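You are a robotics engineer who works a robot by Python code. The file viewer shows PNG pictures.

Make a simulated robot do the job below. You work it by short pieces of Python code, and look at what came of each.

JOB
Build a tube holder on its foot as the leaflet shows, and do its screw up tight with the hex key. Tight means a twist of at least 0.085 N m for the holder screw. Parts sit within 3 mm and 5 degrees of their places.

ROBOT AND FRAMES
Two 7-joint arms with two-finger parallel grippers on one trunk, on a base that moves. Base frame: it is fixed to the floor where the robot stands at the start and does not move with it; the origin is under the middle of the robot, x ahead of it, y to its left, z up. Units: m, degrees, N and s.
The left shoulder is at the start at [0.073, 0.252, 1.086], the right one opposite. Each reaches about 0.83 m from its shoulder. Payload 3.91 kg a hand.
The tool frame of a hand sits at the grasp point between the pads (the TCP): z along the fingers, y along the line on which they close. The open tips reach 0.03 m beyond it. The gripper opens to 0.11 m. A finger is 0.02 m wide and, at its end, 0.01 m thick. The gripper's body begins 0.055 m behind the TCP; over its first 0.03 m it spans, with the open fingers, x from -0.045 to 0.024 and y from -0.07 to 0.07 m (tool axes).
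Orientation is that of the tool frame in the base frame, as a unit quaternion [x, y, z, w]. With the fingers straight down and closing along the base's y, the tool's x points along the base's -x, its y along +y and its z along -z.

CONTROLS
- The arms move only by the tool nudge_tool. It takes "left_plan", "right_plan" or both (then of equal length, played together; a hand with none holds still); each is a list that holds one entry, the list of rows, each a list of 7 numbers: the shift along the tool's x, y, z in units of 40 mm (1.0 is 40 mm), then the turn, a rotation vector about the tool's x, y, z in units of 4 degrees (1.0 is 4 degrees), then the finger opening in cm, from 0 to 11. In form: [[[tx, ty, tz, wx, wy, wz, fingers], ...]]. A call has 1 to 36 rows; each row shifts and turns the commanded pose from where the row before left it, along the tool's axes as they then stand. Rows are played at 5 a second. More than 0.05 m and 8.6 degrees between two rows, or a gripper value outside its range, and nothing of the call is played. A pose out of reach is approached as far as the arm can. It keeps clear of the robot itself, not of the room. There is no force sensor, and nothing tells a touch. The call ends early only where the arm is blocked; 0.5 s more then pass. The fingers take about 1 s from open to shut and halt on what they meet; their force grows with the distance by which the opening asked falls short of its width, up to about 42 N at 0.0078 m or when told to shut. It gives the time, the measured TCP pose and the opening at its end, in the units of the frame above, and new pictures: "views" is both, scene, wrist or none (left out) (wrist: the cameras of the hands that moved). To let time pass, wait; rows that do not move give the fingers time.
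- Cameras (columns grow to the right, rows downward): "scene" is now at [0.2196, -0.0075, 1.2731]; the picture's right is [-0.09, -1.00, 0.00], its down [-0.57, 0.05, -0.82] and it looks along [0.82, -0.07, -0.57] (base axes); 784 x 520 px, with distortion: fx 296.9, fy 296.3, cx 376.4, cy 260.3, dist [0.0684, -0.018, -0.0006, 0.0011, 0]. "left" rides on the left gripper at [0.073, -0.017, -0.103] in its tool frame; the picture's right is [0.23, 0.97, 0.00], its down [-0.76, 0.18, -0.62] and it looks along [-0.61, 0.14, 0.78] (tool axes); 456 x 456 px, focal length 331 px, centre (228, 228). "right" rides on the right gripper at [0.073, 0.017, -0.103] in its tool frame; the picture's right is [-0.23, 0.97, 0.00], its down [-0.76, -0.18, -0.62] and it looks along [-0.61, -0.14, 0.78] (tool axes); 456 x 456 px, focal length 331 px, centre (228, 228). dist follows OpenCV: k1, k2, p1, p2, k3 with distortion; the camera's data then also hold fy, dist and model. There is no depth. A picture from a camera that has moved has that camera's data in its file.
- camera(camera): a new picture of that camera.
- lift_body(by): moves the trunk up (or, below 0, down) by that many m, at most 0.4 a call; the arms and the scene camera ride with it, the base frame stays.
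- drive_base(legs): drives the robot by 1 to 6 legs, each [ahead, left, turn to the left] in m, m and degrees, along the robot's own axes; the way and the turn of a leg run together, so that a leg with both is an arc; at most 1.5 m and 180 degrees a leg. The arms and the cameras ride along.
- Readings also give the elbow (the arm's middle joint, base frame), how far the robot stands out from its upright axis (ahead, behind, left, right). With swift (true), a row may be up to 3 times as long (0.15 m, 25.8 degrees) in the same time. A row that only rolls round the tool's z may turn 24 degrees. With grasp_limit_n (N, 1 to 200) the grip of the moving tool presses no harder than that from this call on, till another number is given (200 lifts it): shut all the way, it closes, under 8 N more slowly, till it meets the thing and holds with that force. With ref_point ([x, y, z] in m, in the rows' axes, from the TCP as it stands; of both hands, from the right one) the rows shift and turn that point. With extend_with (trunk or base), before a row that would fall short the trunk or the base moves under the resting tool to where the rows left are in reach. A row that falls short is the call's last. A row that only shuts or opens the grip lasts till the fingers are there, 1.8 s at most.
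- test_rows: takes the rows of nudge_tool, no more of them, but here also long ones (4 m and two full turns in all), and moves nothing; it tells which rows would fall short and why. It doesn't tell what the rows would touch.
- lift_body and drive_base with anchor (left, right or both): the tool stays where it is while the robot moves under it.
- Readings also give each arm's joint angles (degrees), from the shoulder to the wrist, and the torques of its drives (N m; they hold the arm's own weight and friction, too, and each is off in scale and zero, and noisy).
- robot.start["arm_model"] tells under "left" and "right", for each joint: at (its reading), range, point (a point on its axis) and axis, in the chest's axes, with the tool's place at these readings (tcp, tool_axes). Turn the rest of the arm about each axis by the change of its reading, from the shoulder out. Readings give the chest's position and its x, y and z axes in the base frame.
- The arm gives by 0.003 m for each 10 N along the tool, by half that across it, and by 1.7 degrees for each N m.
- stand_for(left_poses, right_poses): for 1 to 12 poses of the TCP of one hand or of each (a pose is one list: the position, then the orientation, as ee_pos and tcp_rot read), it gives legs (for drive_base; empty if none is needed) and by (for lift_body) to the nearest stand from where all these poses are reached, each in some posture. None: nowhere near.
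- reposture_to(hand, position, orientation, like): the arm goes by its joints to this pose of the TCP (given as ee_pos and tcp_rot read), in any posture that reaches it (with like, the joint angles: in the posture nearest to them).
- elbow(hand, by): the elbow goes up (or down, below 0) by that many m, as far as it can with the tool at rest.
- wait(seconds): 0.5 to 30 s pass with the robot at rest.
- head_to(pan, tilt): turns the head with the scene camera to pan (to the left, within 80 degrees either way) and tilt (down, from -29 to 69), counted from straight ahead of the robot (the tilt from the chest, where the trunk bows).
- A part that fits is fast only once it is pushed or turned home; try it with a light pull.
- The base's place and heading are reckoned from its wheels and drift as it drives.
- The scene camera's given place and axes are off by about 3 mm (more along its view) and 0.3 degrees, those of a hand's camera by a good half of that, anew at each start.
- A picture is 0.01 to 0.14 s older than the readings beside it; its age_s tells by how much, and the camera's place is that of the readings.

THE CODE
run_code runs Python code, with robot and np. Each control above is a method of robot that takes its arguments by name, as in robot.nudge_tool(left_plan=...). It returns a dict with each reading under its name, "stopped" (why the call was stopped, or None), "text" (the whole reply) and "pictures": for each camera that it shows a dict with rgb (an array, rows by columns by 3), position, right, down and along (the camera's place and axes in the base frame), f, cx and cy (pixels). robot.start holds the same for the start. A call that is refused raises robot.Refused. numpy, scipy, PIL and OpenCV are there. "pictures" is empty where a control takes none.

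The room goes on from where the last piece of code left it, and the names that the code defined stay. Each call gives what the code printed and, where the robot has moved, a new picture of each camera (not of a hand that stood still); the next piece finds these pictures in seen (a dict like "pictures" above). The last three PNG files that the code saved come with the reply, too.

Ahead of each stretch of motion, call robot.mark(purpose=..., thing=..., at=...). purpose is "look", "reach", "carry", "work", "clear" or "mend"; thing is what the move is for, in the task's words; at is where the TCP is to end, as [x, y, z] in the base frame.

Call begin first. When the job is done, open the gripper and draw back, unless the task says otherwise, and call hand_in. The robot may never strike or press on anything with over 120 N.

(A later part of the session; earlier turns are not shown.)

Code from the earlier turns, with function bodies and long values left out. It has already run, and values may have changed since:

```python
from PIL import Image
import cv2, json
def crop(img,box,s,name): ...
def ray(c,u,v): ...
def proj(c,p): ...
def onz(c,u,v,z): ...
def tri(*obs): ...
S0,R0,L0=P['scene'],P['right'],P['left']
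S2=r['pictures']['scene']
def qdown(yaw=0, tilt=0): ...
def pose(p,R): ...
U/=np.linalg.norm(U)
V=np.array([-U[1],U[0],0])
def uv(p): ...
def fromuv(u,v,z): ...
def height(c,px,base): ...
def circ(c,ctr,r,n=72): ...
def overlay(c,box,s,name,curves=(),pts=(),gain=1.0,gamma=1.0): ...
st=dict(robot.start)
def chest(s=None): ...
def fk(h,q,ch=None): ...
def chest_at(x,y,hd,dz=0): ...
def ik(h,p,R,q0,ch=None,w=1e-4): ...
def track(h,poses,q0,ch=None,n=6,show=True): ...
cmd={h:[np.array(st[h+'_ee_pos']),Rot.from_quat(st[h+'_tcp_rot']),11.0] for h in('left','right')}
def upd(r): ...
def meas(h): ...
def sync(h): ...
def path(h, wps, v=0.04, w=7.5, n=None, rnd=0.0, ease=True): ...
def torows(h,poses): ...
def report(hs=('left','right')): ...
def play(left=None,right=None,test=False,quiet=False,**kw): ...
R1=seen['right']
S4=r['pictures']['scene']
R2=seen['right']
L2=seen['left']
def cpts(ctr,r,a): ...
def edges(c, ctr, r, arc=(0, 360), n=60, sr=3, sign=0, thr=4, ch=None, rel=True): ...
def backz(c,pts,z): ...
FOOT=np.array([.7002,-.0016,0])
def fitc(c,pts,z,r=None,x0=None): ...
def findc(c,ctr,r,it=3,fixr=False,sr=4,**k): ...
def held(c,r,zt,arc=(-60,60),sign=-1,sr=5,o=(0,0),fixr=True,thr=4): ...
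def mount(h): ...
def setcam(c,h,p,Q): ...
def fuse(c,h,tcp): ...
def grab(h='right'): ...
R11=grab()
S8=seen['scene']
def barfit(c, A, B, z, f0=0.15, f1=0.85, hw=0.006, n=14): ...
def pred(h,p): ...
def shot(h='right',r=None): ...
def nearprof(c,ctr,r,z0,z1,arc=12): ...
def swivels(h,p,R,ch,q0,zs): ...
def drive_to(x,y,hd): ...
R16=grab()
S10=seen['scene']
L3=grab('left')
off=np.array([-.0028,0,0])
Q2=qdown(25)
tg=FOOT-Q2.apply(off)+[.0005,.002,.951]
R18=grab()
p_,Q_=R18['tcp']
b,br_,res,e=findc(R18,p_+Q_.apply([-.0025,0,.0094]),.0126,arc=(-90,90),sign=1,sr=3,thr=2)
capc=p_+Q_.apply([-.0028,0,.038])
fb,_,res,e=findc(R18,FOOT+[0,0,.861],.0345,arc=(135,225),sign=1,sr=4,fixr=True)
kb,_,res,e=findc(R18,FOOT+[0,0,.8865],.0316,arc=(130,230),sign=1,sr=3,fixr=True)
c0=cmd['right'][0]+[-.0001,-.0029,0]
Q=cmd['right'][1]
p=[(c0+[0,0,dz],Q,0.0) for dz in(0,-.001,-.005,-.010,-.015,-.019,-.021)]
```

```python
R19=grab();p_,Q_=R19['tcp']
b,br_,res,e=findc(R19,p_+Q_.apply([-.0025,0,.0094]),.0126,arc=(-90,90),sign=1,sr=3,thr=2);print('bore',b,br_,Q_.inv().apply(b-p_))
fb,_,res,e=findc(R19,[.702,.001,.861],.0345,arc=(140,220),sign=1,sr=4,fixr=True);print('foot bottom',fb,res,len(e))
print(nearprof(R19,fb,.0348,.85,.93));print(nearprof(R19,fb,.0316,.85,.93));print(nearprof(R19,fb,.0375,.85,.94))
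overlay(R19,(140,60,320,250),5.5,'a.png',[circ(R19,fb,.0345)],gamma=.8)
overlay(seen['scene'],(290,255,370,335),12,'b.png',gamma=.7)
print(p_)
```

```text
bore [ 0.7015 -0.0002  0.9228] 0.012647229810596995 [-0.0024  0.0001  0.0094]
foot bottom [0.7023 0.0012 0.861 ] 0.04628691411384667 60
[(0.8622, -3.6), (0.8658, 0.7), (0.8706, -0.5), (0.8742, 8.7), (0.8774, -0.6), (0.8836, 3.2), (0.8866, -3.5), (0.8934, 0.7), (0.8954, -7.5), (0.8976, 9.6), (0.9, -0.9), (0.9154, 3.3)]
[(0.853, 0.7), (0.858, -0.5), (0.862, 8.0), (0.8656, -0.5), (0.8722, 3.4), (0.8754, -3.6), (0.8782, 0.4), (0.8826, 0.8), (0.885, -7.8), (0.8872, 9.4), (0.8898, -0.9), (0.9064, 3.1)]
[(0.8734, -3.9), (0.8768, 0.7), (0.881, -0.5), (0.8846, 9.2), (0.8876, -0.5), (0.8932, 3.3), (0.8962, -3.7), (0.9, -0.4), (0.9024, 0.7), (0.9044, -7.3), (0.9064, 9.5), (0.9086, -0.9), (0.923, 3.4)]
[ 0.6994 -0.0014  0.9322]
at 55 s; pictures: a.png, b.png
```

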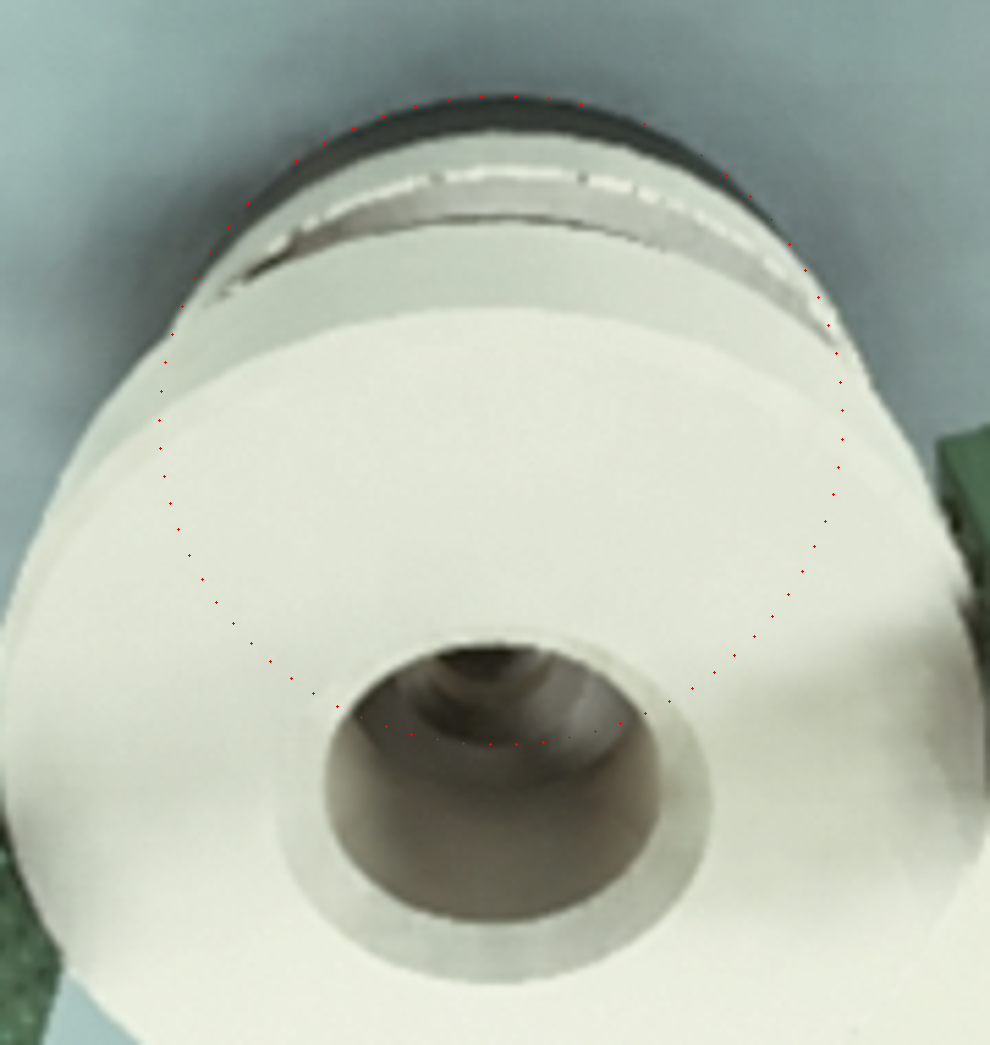

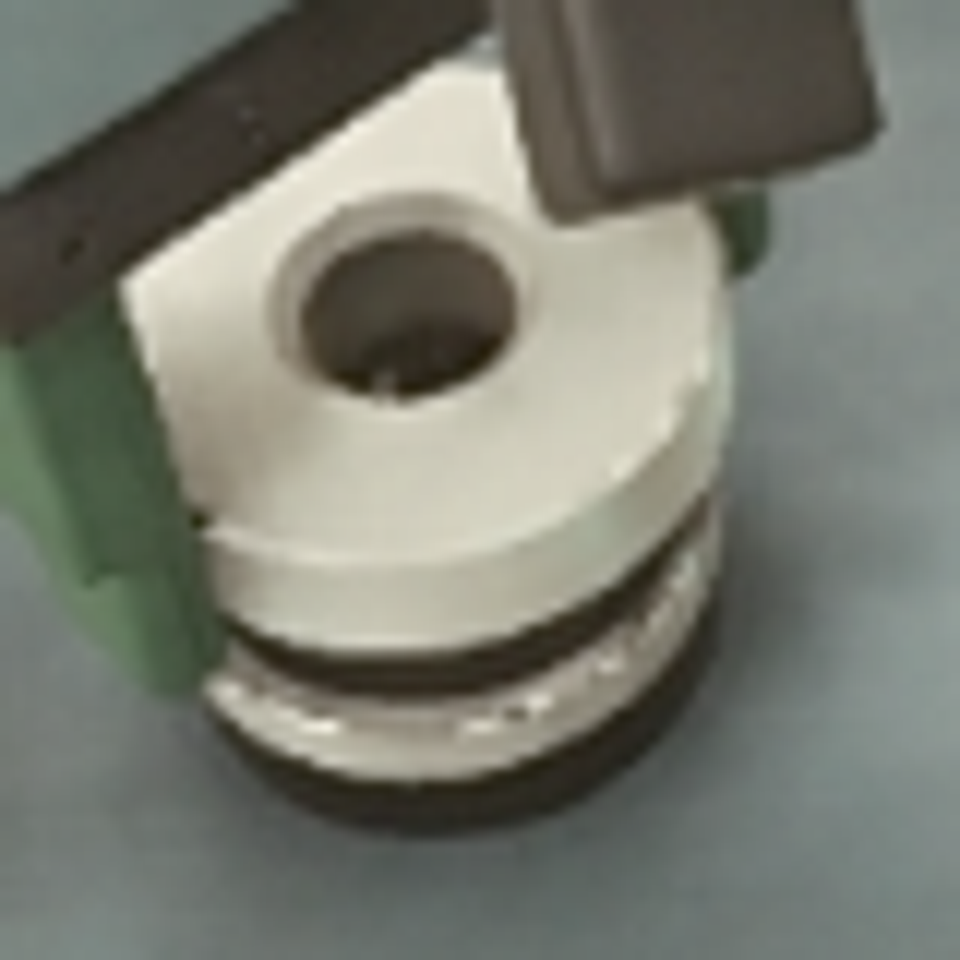

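```python
c0=cmd['right'][0].copy();Q=cmd['right'][1]
p=[(c0+[0,0,.003],Q,0.0),(c0+[.0005,.0013,.0035],Q,0.0),(c0+[.0005,.0013,.0035],Q,0.0)]
r=play(right=p,views='wrist')
R20=shot('right',r);p_,Q_=R20['tcp']
b,br_,res,e=findc(R20,p_+Q_.apply([-.0025,0,.0094]),.0126,arc=(-90,90),sign=1,sr=3,thr=2)
fb,_,res,e=findc(R20,[.702,.001,.861],.0345,arc=(140,220),sign=1,sr=4,fixr=True);print('cap',p_+Q_.apply([-.0028,0,.0244]),'bore',b,'foot',fb,p_)
```

```text
right p [0.7015 0.0005 0.9328] dp mm [ 0.9 -2.  -0.7] dR deg [ 0.17  0.27 -0.04] w 0.073 q [127.5, 22.4, -91.7, 101.7, -83.4, 89.6, -125.1] elbow [0.6168, -0.2948, 1.1252] v -0.153 tq [22.76, -0.88, 9.66, 0.14, 0.23, -0.11, -0.11]
clock 55.4 base [0.2228, 0.0499, 0.5] out [0.525, 0.307, 0.56, 0.408] chest [0.2799, 0.0497, 1.0955] stopped None
cap [0.7032 0.0012 0.9084] bore [0.7029 0.0011 0.9234] foot [0.7033 0.0013 0.861 ] [ 0.7008 -0.      0.9328]
at 55 s; pictures: scene
```

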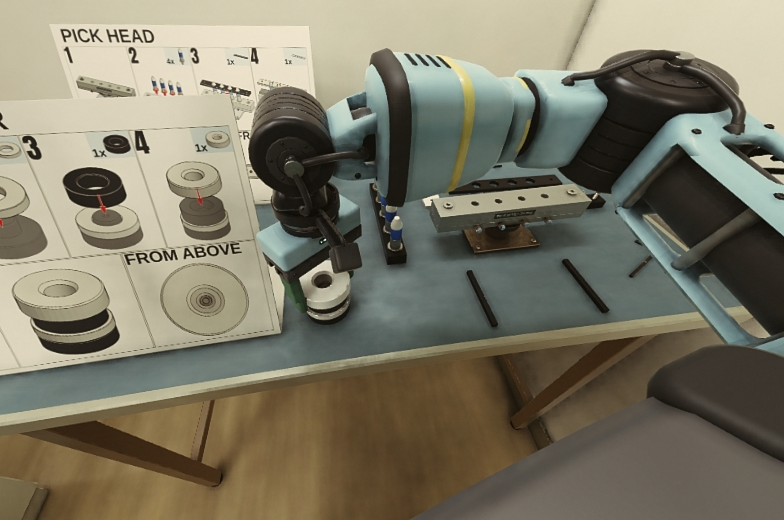

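```python
FOOT[:2]=[.7031,.0012]
for px in((587.5,190),(596.5,190.5)): print(onz(S10,*px,.896))
overlay(S10,(540,165,640,235),12,'a.png',gamma=.7)
c0=cmd['right'][0].copy();Q=cmd['right'][1];g0=cmd['right'][2];cmd['right'][2]=8.8
for via in([.83,-.30,1.02],[.78,-.3,1.02]):
    p=path('right',[(c0+[0,0,.045],Q,8.8),([.75,-.07,1.02],qdown(15),8),(via,qdown(-15),6),([.772,-.54,.985],qdown(-32),4.0)],rnd=.8)
    ev=pred('right',p);print(np.round(ev[:,0],3))
cmd['right'][2]=g0
```

```text
[ 0.7534 -0.5546  0.896 ]
[ 0.7456 -0.5688  0.896 ]
right elbow v -0.371..-0.155 u 0.567..0.667 z min 1.123 err 0.0000 q end [ 134.   64.  -94.   59.  -89.  100. -153.]
[-0.155 -0.163 -0.178 -0.196 -0.215 -0.235 -0.253 -0.267 -0.277 -0.286
 -0.299 -0.316 -0.333 -0.347 -0.358 -0.366 -0.37  -0.371]
right elbow v -0.373..-0.155 u 0.565..0.667 z min 1.123 err 0.0000 q end [ 134.   64.  -94.   59.  -89.  100. -153.]
[-0.155 -0.164 -0.18  -0.2   -0.224 -0.251 -0.275 -0.295 -0.313 -0.328
 -0.343 -0.355 -0.365 -0.371 -0.373 -0.372 -0.371]
at 55 s; pictures: a.png
```

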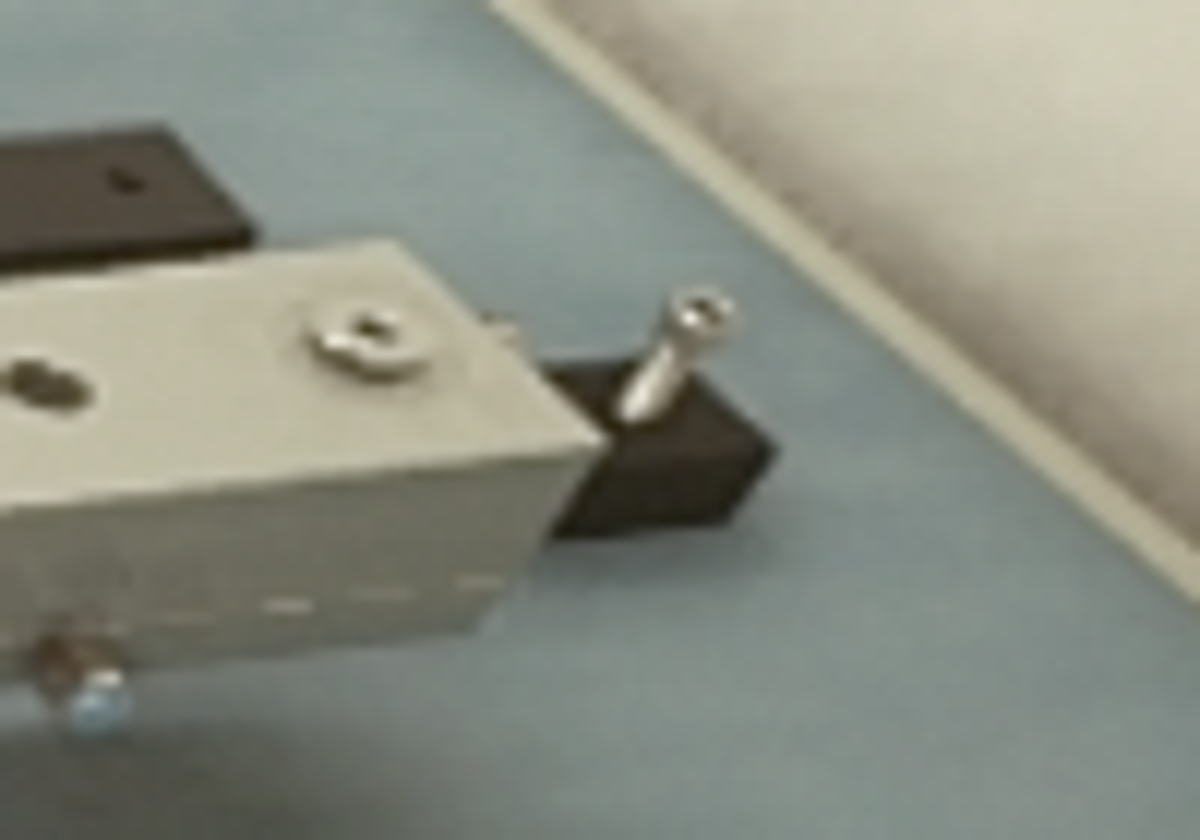

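```python
a=tri((S10,590.4,201.8),(S2,692.3,32.3),(S4,733.5,313.5));print('near right top',a,uv(a[0]))
b=tri((S10,572.5,184.8),(S2,686.6,12.3),(S4,712,280));print('far right top',b,uv(b[0]))
c=tri((S10,570.7,192.5),(S2,676.3,18.5),(S4,706,293),(S0,569.2,244));print('stud',c,uv(c[0]))
d=tri((S10,598.5,190.8),(S2,720.6,38.3),(S4,747,289));print('screw 2 top',d,uv(d[0]))
```

```text
near right top (array([ 0.6808, -0.4546,  0.9456]), [0.0012529107436744708, 0.0032837808748955657, 0.002504818378551408]) [ 0.7636 -0.2953  0.9456]
far right top (array([ 0.7261, -0.4632,  0.9485]), [0.0030223875294739535, 0.0019561250800790493, 0.0015359952350199936]) [ 0.8097 -0.2938  0.9485]
stud (array([ 0.7085, -0.4406,  0.9488]), [0.0022078499346191473, 0.00269451635100894, 0.001108830927201826, 0.0020962826106436963]) [ 0.7875 -0.2756  0.9488]
screw 2 top (array([ 0.7336, -0.5584,  0.9059]), [0.002800296911548946, 0.002500119243206617, 0.0015117971218555903]) [ 0.8376 -0.385   0.9059]
at 55 s; pictures: none, as the robot has not moved
```

```python
c0=cmd['right'][0].copy();Q=cmd['right'][1]
robot.mark(purpose="clear",thing="white cap",at=[0.70,0.0,0.98])
r=play(right=[(c0,Q,8.8)],quiet=True);print(st['right_gripper_width']);assert st['right_gripper_width']>.084
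robot.mark(purpose="reach",thing="holder screw",at=[0.765,-0.542,0.995])
p=path('right',[(c0+[0,0,.045],Q,8.8),([.75,-.07,1.02],qdown(15),8),([.80,-.3,1.025],qdown(-15),6),([.765,-.542,1.0],qdown(-32),4.0)],rnd=.8)
ev=pred('right',p);t=play(right=p,test=True)
if 'every row' in t['text'] and ev[:,0].min()>-.39: r=play(right=p)
```

```text
0.0879
right elbow v -0.375..-0.155 u 0.563..0.667 z min 1.127 err 0.0000 q end [ 136.   65.  -94.   60.  -89.  102. -153.]
18 rows: every row is in reach
right p [ 0.7661 -0.5441  0.9986] dp mm [ 1.1 -2.1 -1.4] dR deg [0.2  0.3  0.42] w 0.0404 q [132.2, 64.3, -90.0, 58.4, -91.1, 102.0, -153.7] elbow [0.4714, -0.4876, 1.1254] v -0.373 tq [18.95, -3.03, 7.09, 1.78, 0.08, -0.14, -0.07]
clock 60.1 base [0.2228, 0.0499, 0.5] out [0.586, 0.305, 0.56, 0.66] chest [0.2781, 0.0508, 1.1004] stopped None
at 60 s; pictures: scene, right
```

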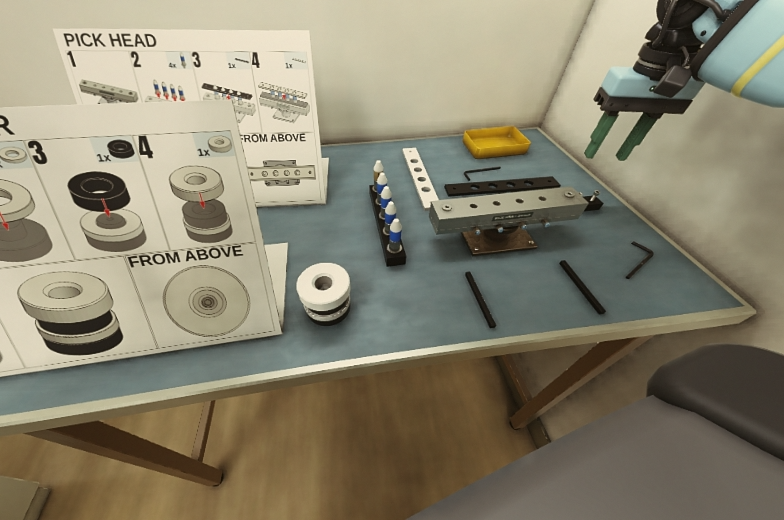

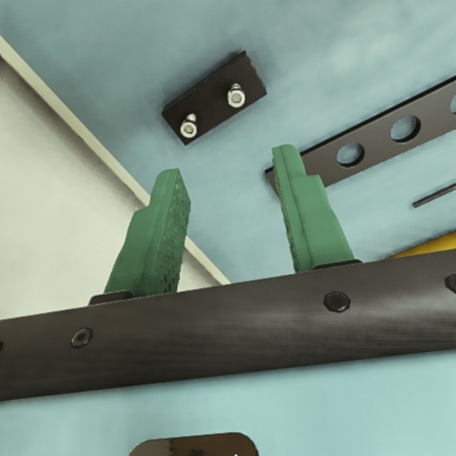

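```python
R21=grab();S11=seen['scene']
overlay(R21,(150,40,280,150),9,'a.png',gamma=.9)
for px in((236.5,97),(189,129)):
    for z in(.896,.902):
        c_,r_,res,e=findc(R21,onz(R21,*px,z),.005,arc=(-120,120),sign=-1,sr=3);print(c_,r_,res)
print(tri((R21,189,129.3),(S11,597,191)),tri((R21,189,129.3),(S2,720.6,38.3)))
```

```text
[ 0.7601 -0.5316  0.896 ] 0.005132826921626924 0.057146291494452384
[ 0.7587 -0.5304  0.902 ] 0.004983792897208495 0.05598889481184559
[ 0.7525 -0.5669  0.896 ] 0.005079416869386902 0.0037802267139966372
[ 0.7514 -0.5647  0.902 ] 0.00492894797937873 0.003452057175754291
(array([ 0.7481, -0.5679,  0.8981]), [0.004909839172048887, 0.004909839172048599]) (array([ 0.7488, -0.5691,  0.8995]), [0.005205472654878491, 0.005205472654878547])
at 60 s; pictures: a.png
```

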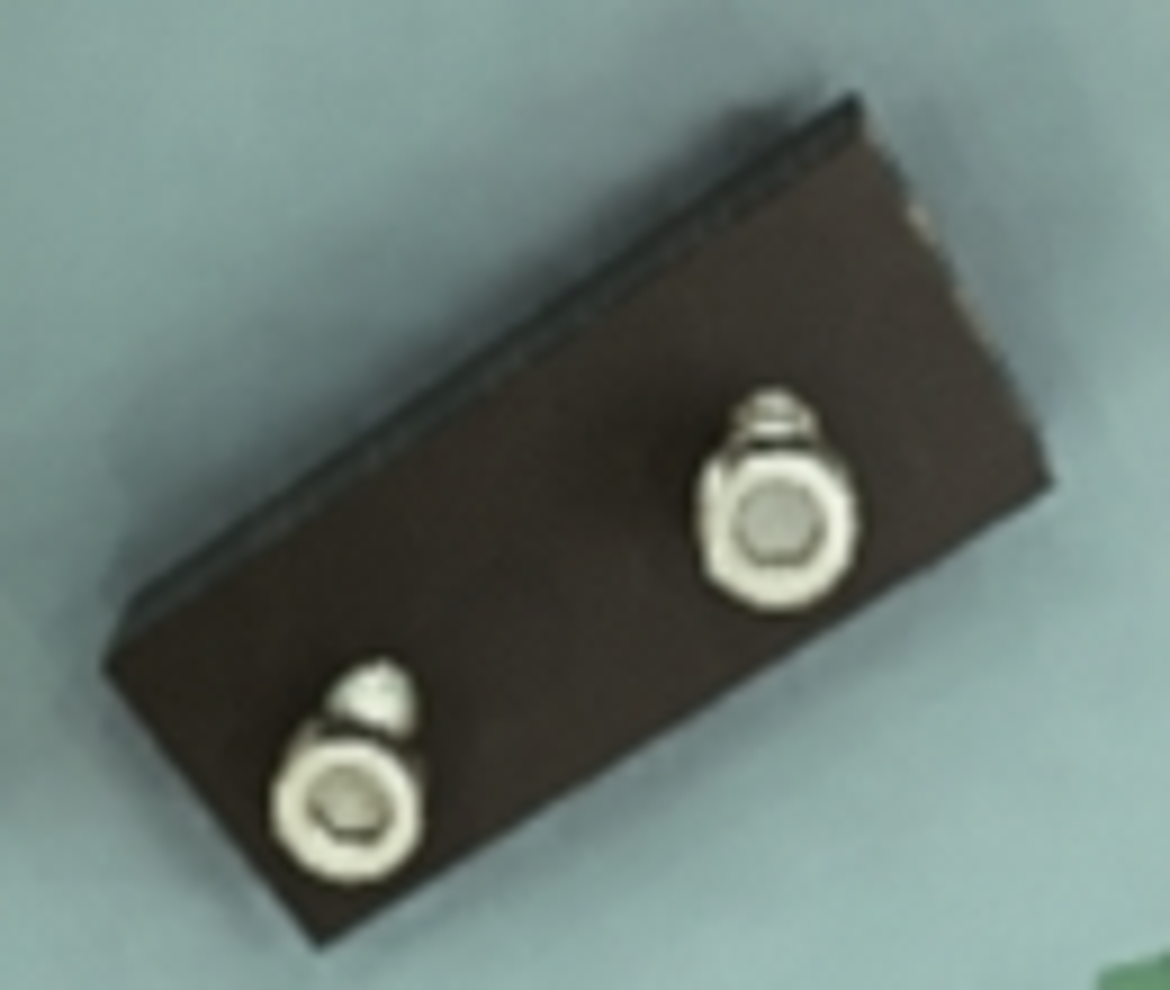

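```python
robot.mark(purpose="reach",thing="holder screw",at=[0.7598,-0.5313,0.92])
p=path('right',[([.7594,-.5295,.946],None,2.6)],v=.025)
r=play(right=p,views='wrist');R22=shot('right',r)
```

```text
right p [ 0.76   -0.5305  0.9444] dp mm [ 0.6 -1.  -1.6] dR deg [0.06 0.22 0.31] w 0.0264 q [128.9, 67.8, -94.1, 66.4, -88.6, 94.8, -149.1] elbow [0.4561, -0.4987, 1.1068] v -0.387 tq [18.61, -2.7, 7.85, 0.79, 0.14, -0.02, -0.17]
clock 61.8 base [0.2228, 0.0499, 0.5] out [0.58, 0.306, 0.56, 0.647] chest [0.2784, 0.0497, 1.0991] stopped None
at 62 s; pictures: scene, right
```

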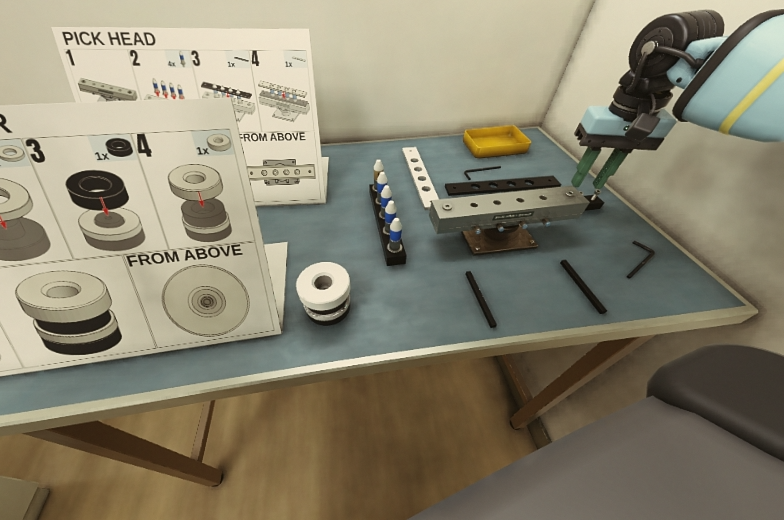

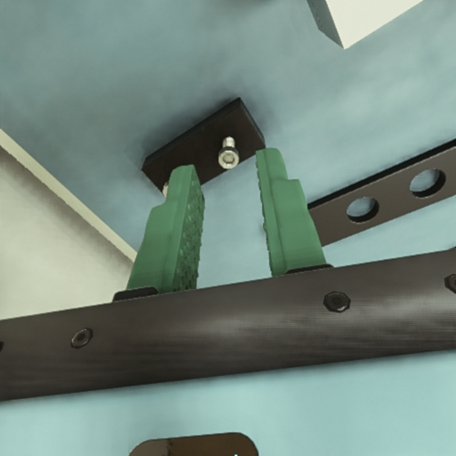

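```python
c1,_,_,e1=findc(R21,onz(R21,236.5,97,.898),.005,arc=(-120,120),sign=-1,sr=3)
c2,r2,_,e2=findc(R22,onz(R22,229,158,.898),.005,arc=(-110,110),sign=-1,sr=3)
for z in(.892,.895,.898,.901):print(fitc(R21,e1,z)[:2],fitc(R22,e2,z)[:2])
print(tri((R21,*proj(R21,c1)[0]),(R22,*proj(R22,c2)[0])))
print('block top corner',tri((R21,150+1053/9-.5,40+485/9-.5),(R22,265.3,142.5)),'bottom corner',tri((R21,150+857/9-.5,40+92/9-.5),(R22,239.5,97.2)))
overlay(R22,(190,90,290,190),11,'a.png',[circ(R22,c2,r2,24),circ(R22,[c2[0],c2[1],.876],.003,24),circ(R22,[c2[0],c2[1],.890],.005,24)])
print(R22['tcp'][0])
```

```text
(array([ 0.761 , -0.5324,  0.892 ]), np.float64(0.005232186687289779)) (array([ 0.7617, -0.5333,  0.892 ]), np.float64(0.005136820660110107))
(array([ 0.7603, -0.5318,  0.895 ]), np.float64(0.005157439727115093)) (array([ 0.7607, -0.5322,  0.895 ]), np.float64(0.005037060196167775))
(array([ 0.7596, -0.5312,  0.898 ]), np.float64(0.005082689840651803)) (array([ 0.7596, -0.5312,  0.898 ]), np.float64(0.004937299135239782))
(array([ 0.7589, -0.5306,  0.901 ]), np.float64(0.005007936923864017)) (array([ 0.7586, -0.5301,  0.901 ]), np.float64(0.004837537469418379))
(array([ 0.7597, -0.5313,  0.8978]), [2.977176113025581e-05, 2.9771761130531018e-05])
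block top corner (array([ 0.7811, -0.5212,  0.86  ]), [7.494815539314284e-05, 7.494815539327083e-05]) bottom corner (array([ 0.749 , -0.5124,  0.8688]), [0.00010427085993140682, 0.00010427085993162985])
[ 0.7594 -0.531   0.943 ]
at 62 s; pictures: a.png
```

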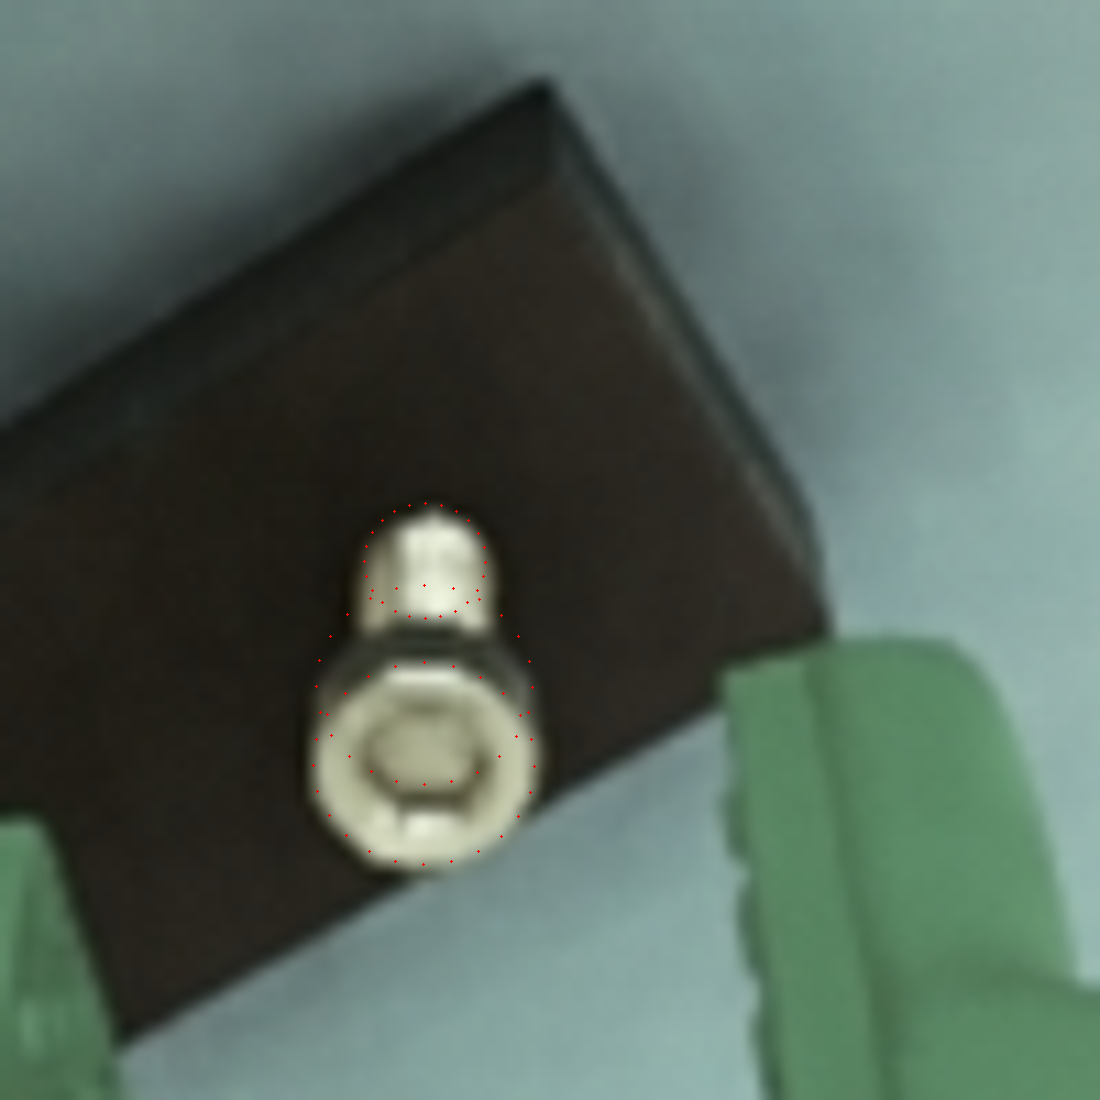

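```python
c0=cmd['right'][0].copy();Q=cmd['right'][1]
p=[(np.array([c0[0]+.0002,c0[1]-.0002,z]),Q,g) for z,g in((.938,2.2),(.928,2.2),(.9225,2.2),(.921,2.2),(.921,0.0))]
r=play(right=p,views='wrist');R23=shot('right',r)
overlay(R23,(180,110,290,220),10,'a.png')
```

```text
right p [ 0.7594 -0.5306  0.918 ] dp mm [-0.2 -0.9 -3. ] dR deg [0.06 0.22 0.31] w 0.0096 q [125.9, 68.2, -94.3, 66.8, -88.4, 91.6, -148.9] elbow [0.4539, -0.4995, 1.1004] v -0.389 tq [18.12, -2.39, 8.09, 1.21, 0.28, -0.11, -0.13]
clock 63.2 base [0.2228, 0.0499, 0.5] out [0.58, 0.306, 0.56, 0.648] chest [0.2783, 0.0497, 1.0991] stopped None
at 63 s; pictures: scene, right, a.png
```

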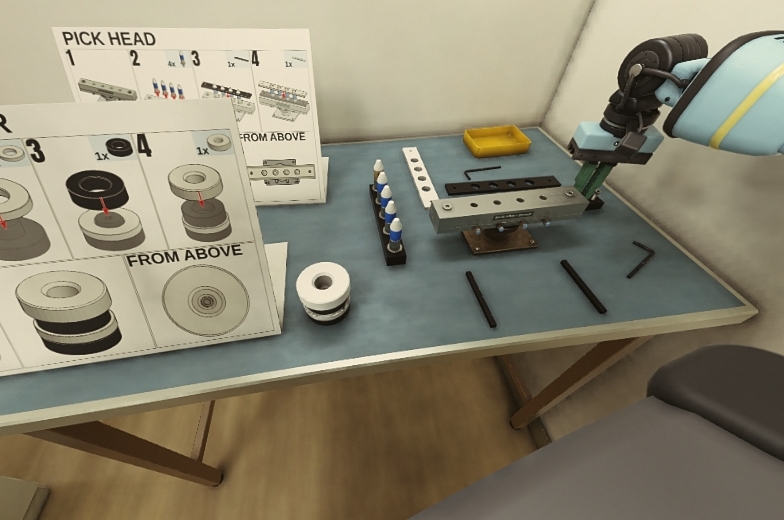

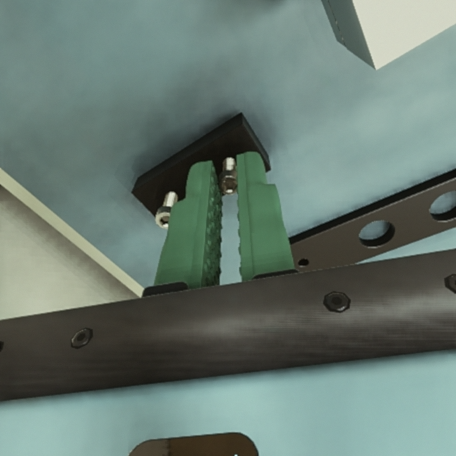

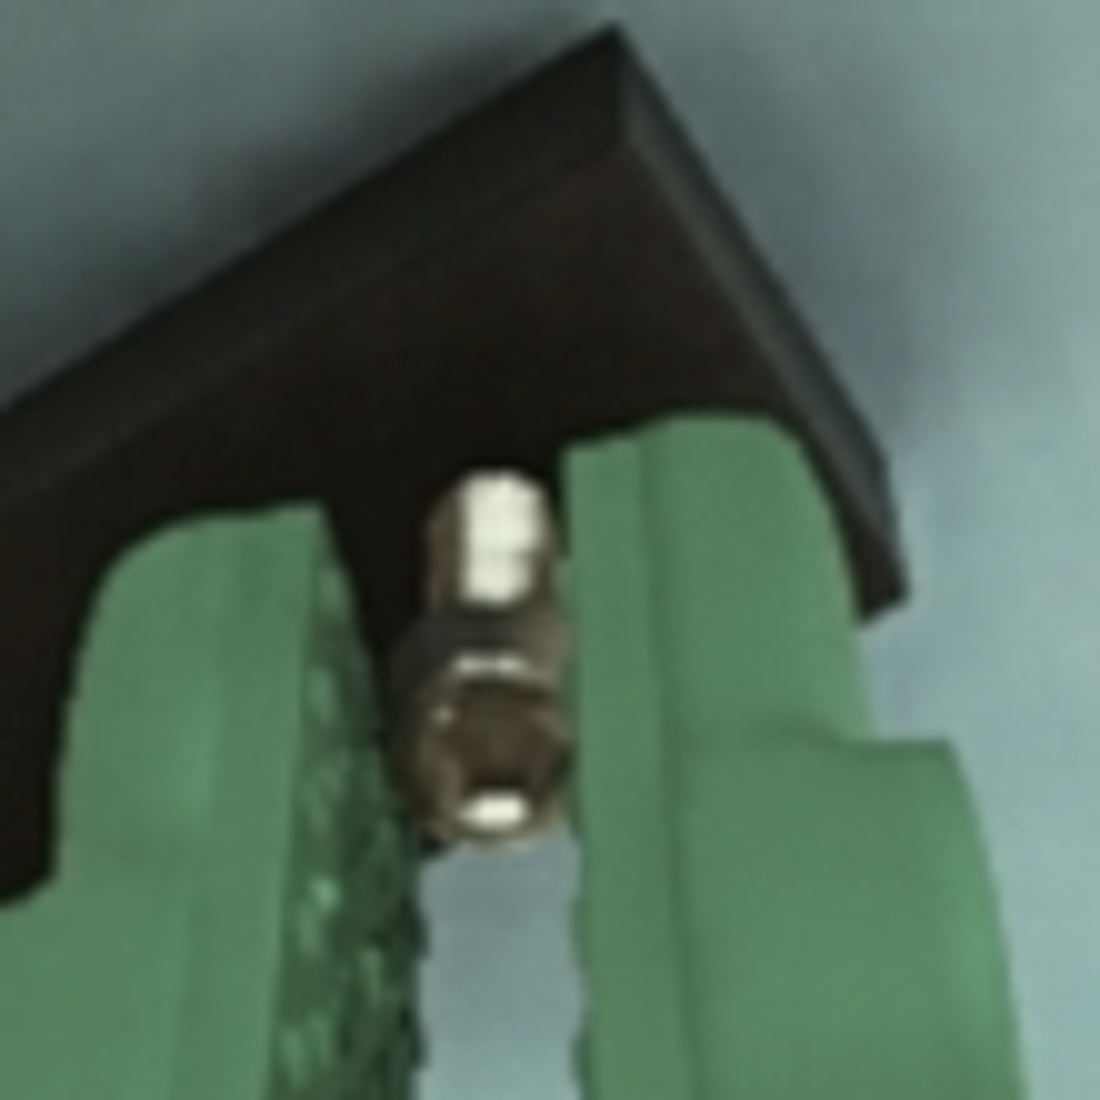

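```python
c0=cmd['right'][0].copy();Q=cmd['right'][1]
robot.mark(purpose="carry",thing="holder screw into the cap",at=[0.76,-0.53,0.99])
p=[(c0+[0,0,dz],Q,0.0) for dz in(.003,.009,.018,.033,.053,.07)]
r=play(right=p,views='wrist');R24=shot('right',r)
p_,Q_=R24['tcp']
overlay(R24,(190,115,270,205),12,'a.png',pts=proj(R24,[p_+Q_.apply([.003,0,z]) for z in(.04,.05,.06)]+[p_+Q_.apply([0,0,.020])]),gamma=.8)
```

```text
STOPPED stopped in row 6 (right hand): the arm was blocked; the commanded pose is now the measured one clock: 65.3
left_ee_pos: [0.6167, 0.2804, 1.1108]
left_tcp_rot: [0.28, 0.96, 0.001, 0.004]
left_gripper_width: 0.11
left_joint angles: [144.8, 50.8, -78.6, 116.7, -62.0, 108.6, -141.1]
left_joint torques: [9.54, -2.28, 8.02, -3.75, -0.14, -0.02, -0.12]
left_elbow: [0.4989, 0.5432, 1.1869]
right_ee_pos: [0.7594, -0.5306, 0.9183]
right_tcp_rot: [0.27, 0.963, 0.0, -0.002]
right_gripper_width: 0.0096
right_joint angles: [125.2, 68.3, -93.1, 67.0, -88.9, 92.0, -149.2]
right_joint torques: [19.76, -1.15, 9.01, 0.55, 0.66, 1.18, -0.09]
right_elbow: [0.4518, -0.4995, 1.0955]
right joints allow a turn 
right p [ 0.7594 -0.5306  0.9183] dp mm [ -0.2  -0.9 -72.7] dR deg [0.06 0.22 0.68] w 0.0096 q [125.2, 68.3, -93.1, 67.0, -88.9, 92.0, -149.2] elbow [0.4518, -0.4995, 1.0955] v -0.389 tq [19.76, -1.15, 9.01, 0.55, 0.66, 1.18, -0.09]
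clock 65.3 base [0.2227, 0.05, 0.5] out [0.58, 0.305, 0.56, 0.648] chest [0.2787, 0.0494, 1.0991] stopped stopped in row 6 (right hand): the arm was blocked; the commanded pose is now the measured one
at 65 s; pictures: scene, a.png
```

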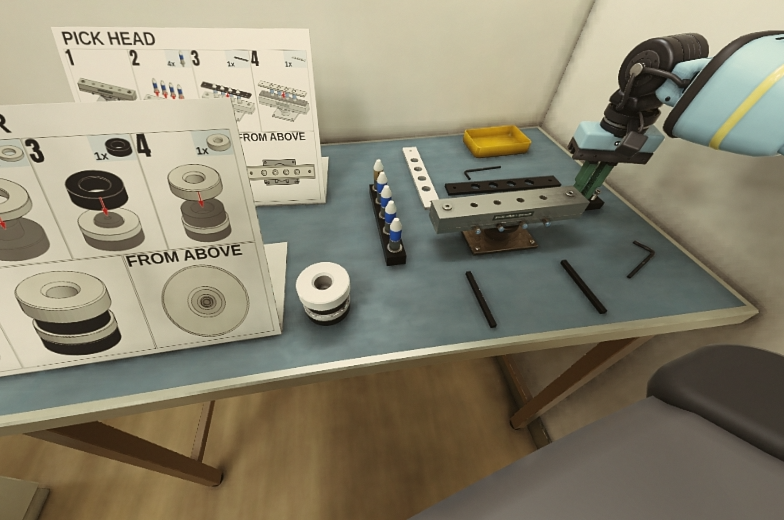

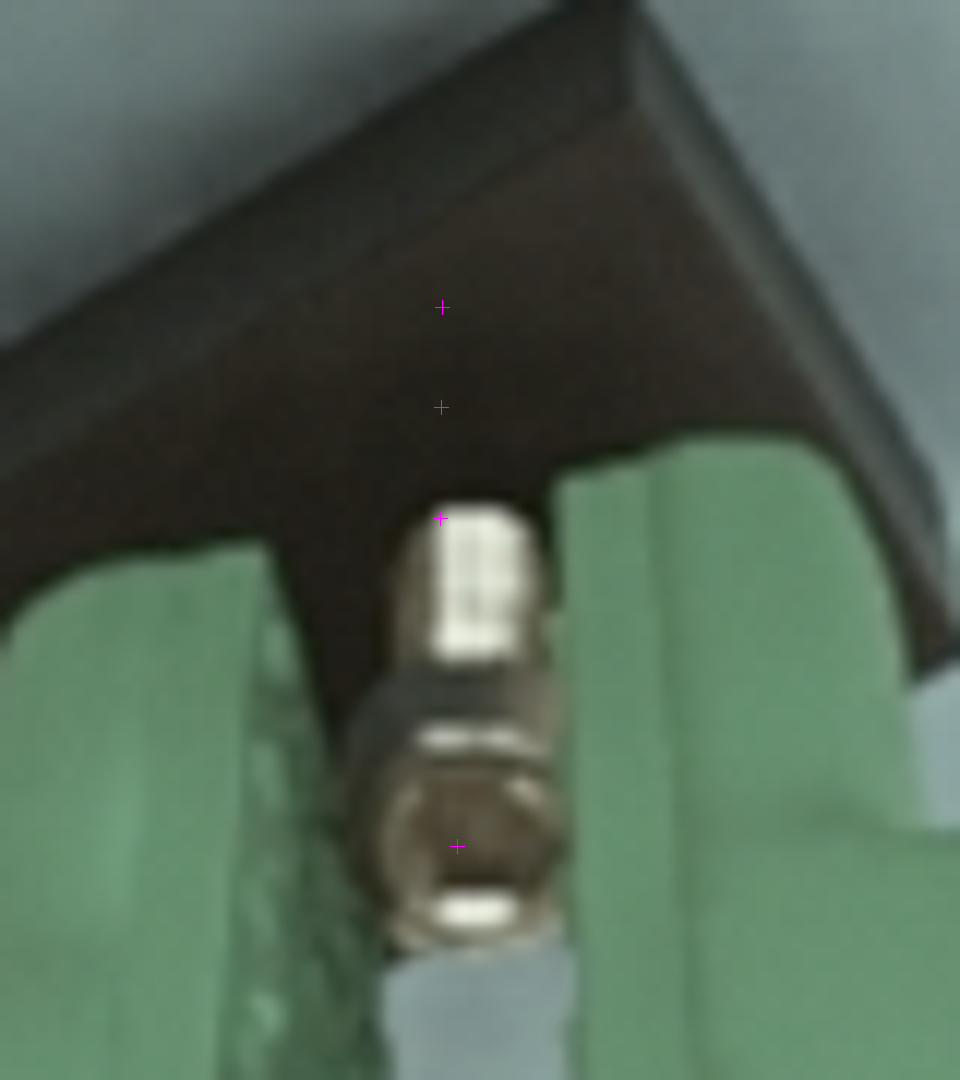

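```python
sync('right');cmd['right'][2]=0.0
print(r['text'][-420:])
def rectify(c,O,ex,ey,W,H,s=3000):
    xs,ys=np.meshgrid(np.arange(int(W*s))/s,np.arange(int(H*s))/s)
    q=proj(c,O+xs.reshape(-1,1)*ex+ys.reshape(-1,1)*ey).reshape(xs.shape+(2,)).astype(np.float32)
    return cv2.remap(np.asarray(c['rgb'],np.uint8),q[...,0],q[...,1],cv2.INTER_CUBIC)
ey=fromuv(.645,0,.86)-fromuv(.79,0,1.125);ey/=np.linalg.norm(ey)
O=fromuv(.79,.66,1.125)
Image.fromarray(np.vstack([rectify(c,O+ey*.15,-V,ey,.30,.16,4000) for c in(S0,L3)])).save('a.png')
O2=fromuv(1.095,.59,1.125)
Image.fromarray(np.hstack([rectify(S4,O2+-V*.12,-V,ey,.34,.31,2200),rectify(R2,O2+-V*.12,-V,ey,.34,.31,2200)])).save('b.png')
overlay(L2,(320,215,380,275),14,'c.png')
```

```text
out the tool's z of: [320.0, -20.0]
trunk travel left (down, up): [-0.352, 0.163]
robot x, y, heading: [0.2227, 0.05, 0.5]
stands out: [0.58, 0.305, 0.56, 0.648]
chest position: [0.2787, 0.0494, 1.0991]
chest axes: [[0.8606, 0.0112, -0.5092], [-0.0127, 0.9999, 0.0004], [0.5092, 0.0062, 0.8606]]
head pan, tilt: [-22.0, 48.0]
stopped in row 6 (right hand): the arm was blocked; the commanded pose is now the measured one
at 65 s; pictures: a.png, b.png, c.png
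```

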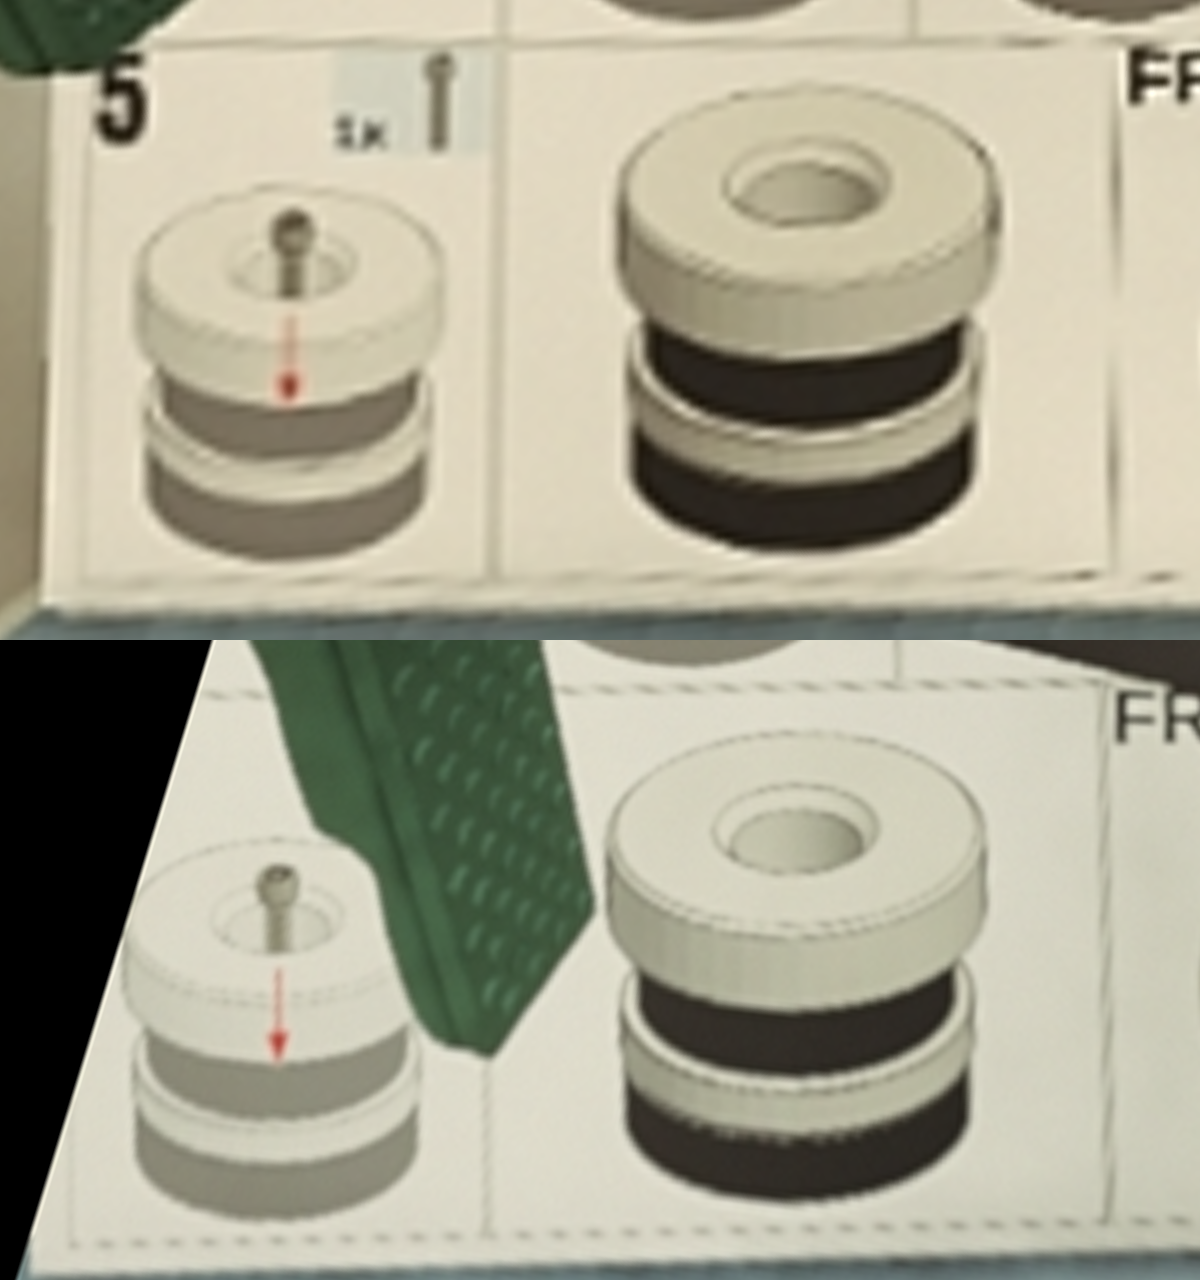

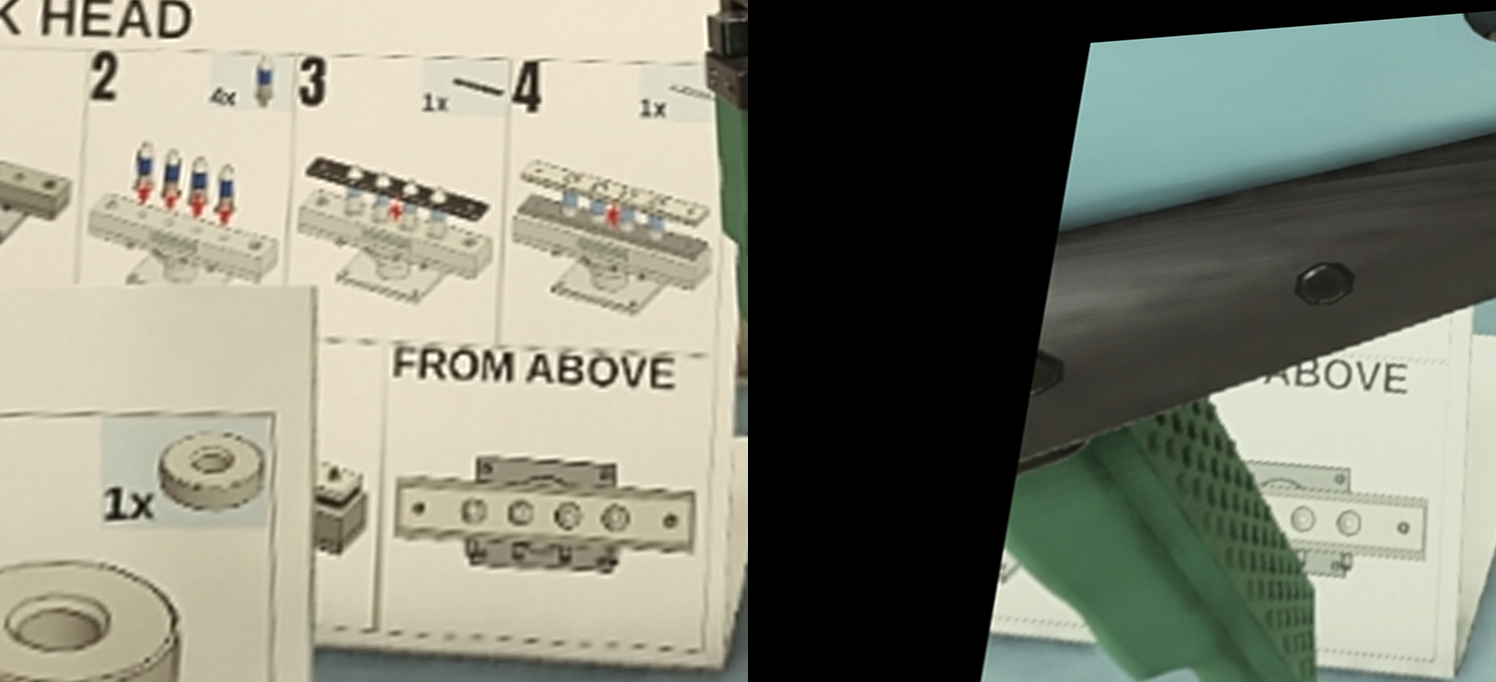

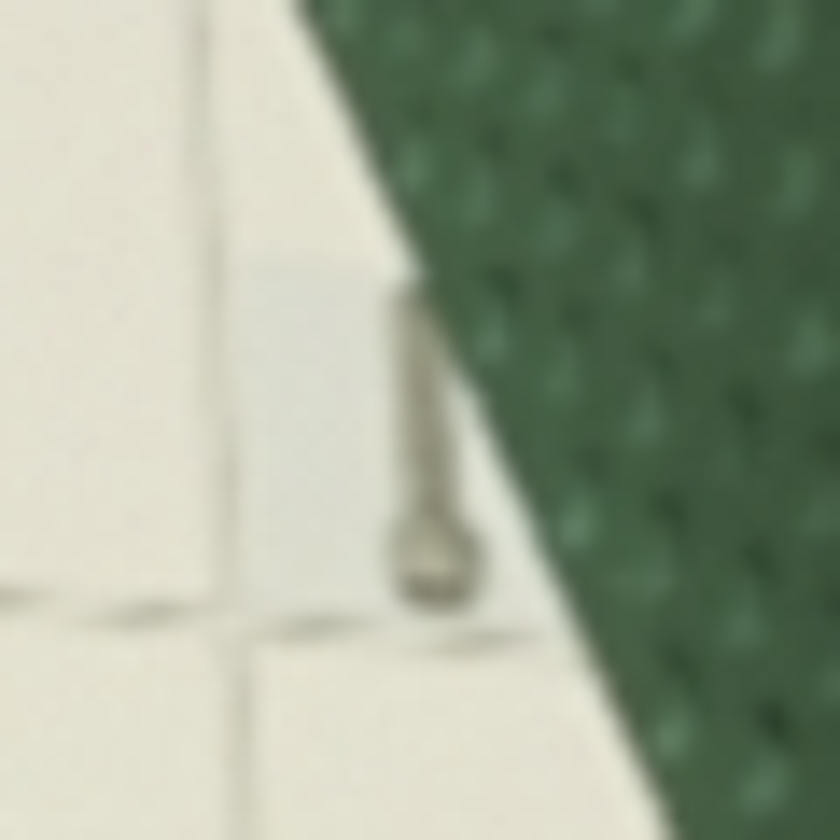

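```python
def top(c,s=700,z=.87):
    W,H=1.2,.7
    vs,us=np.meshgrid(.68-np.arange(int(W*s))/s,1.25-np.arange(int(H*s))/s)
    Pp=us.reshape(-1,1)*U+vs.reshape(-1,1)*V+[0,0,z]
    dep=(Pp-c['position'])@c['along'];q=proj(c,Pp);rr=np.linalg.norm(Pp-c['position'],axis=1)
    q[(dep/rr<.45)]=-10
    q=q.reshape(vs.shape+(2,)).astype(np.float32)
    return cv2.remap(np.asarray(c['rgb'],np.uint8),q[...,0],q[...,1],cv2.INTER_CUBIC)
def multi(cs):
    out=np.zeros_like(top(cs[0]))
    for c in cs:
        c=dict(c);im=c['rgb'].copy();im[255:]=0;c['rgb']=im;t=top(c);m=t.sum(2)>30;out[m]=t[m]
    return out
Image.fromarray(np.vstack([top(S8),multi([R0,R1,R2,R11,R16,R21])])).save('a.png')
overlay(S8,(480,150,784,360),4.5,'b.png',gamma=.7)
overlay(S11,(360,110,660,290),4.5,'c.png',gamma=.7)
```

```text
at 65 s; pictures: a.png, b.png, c.png
```

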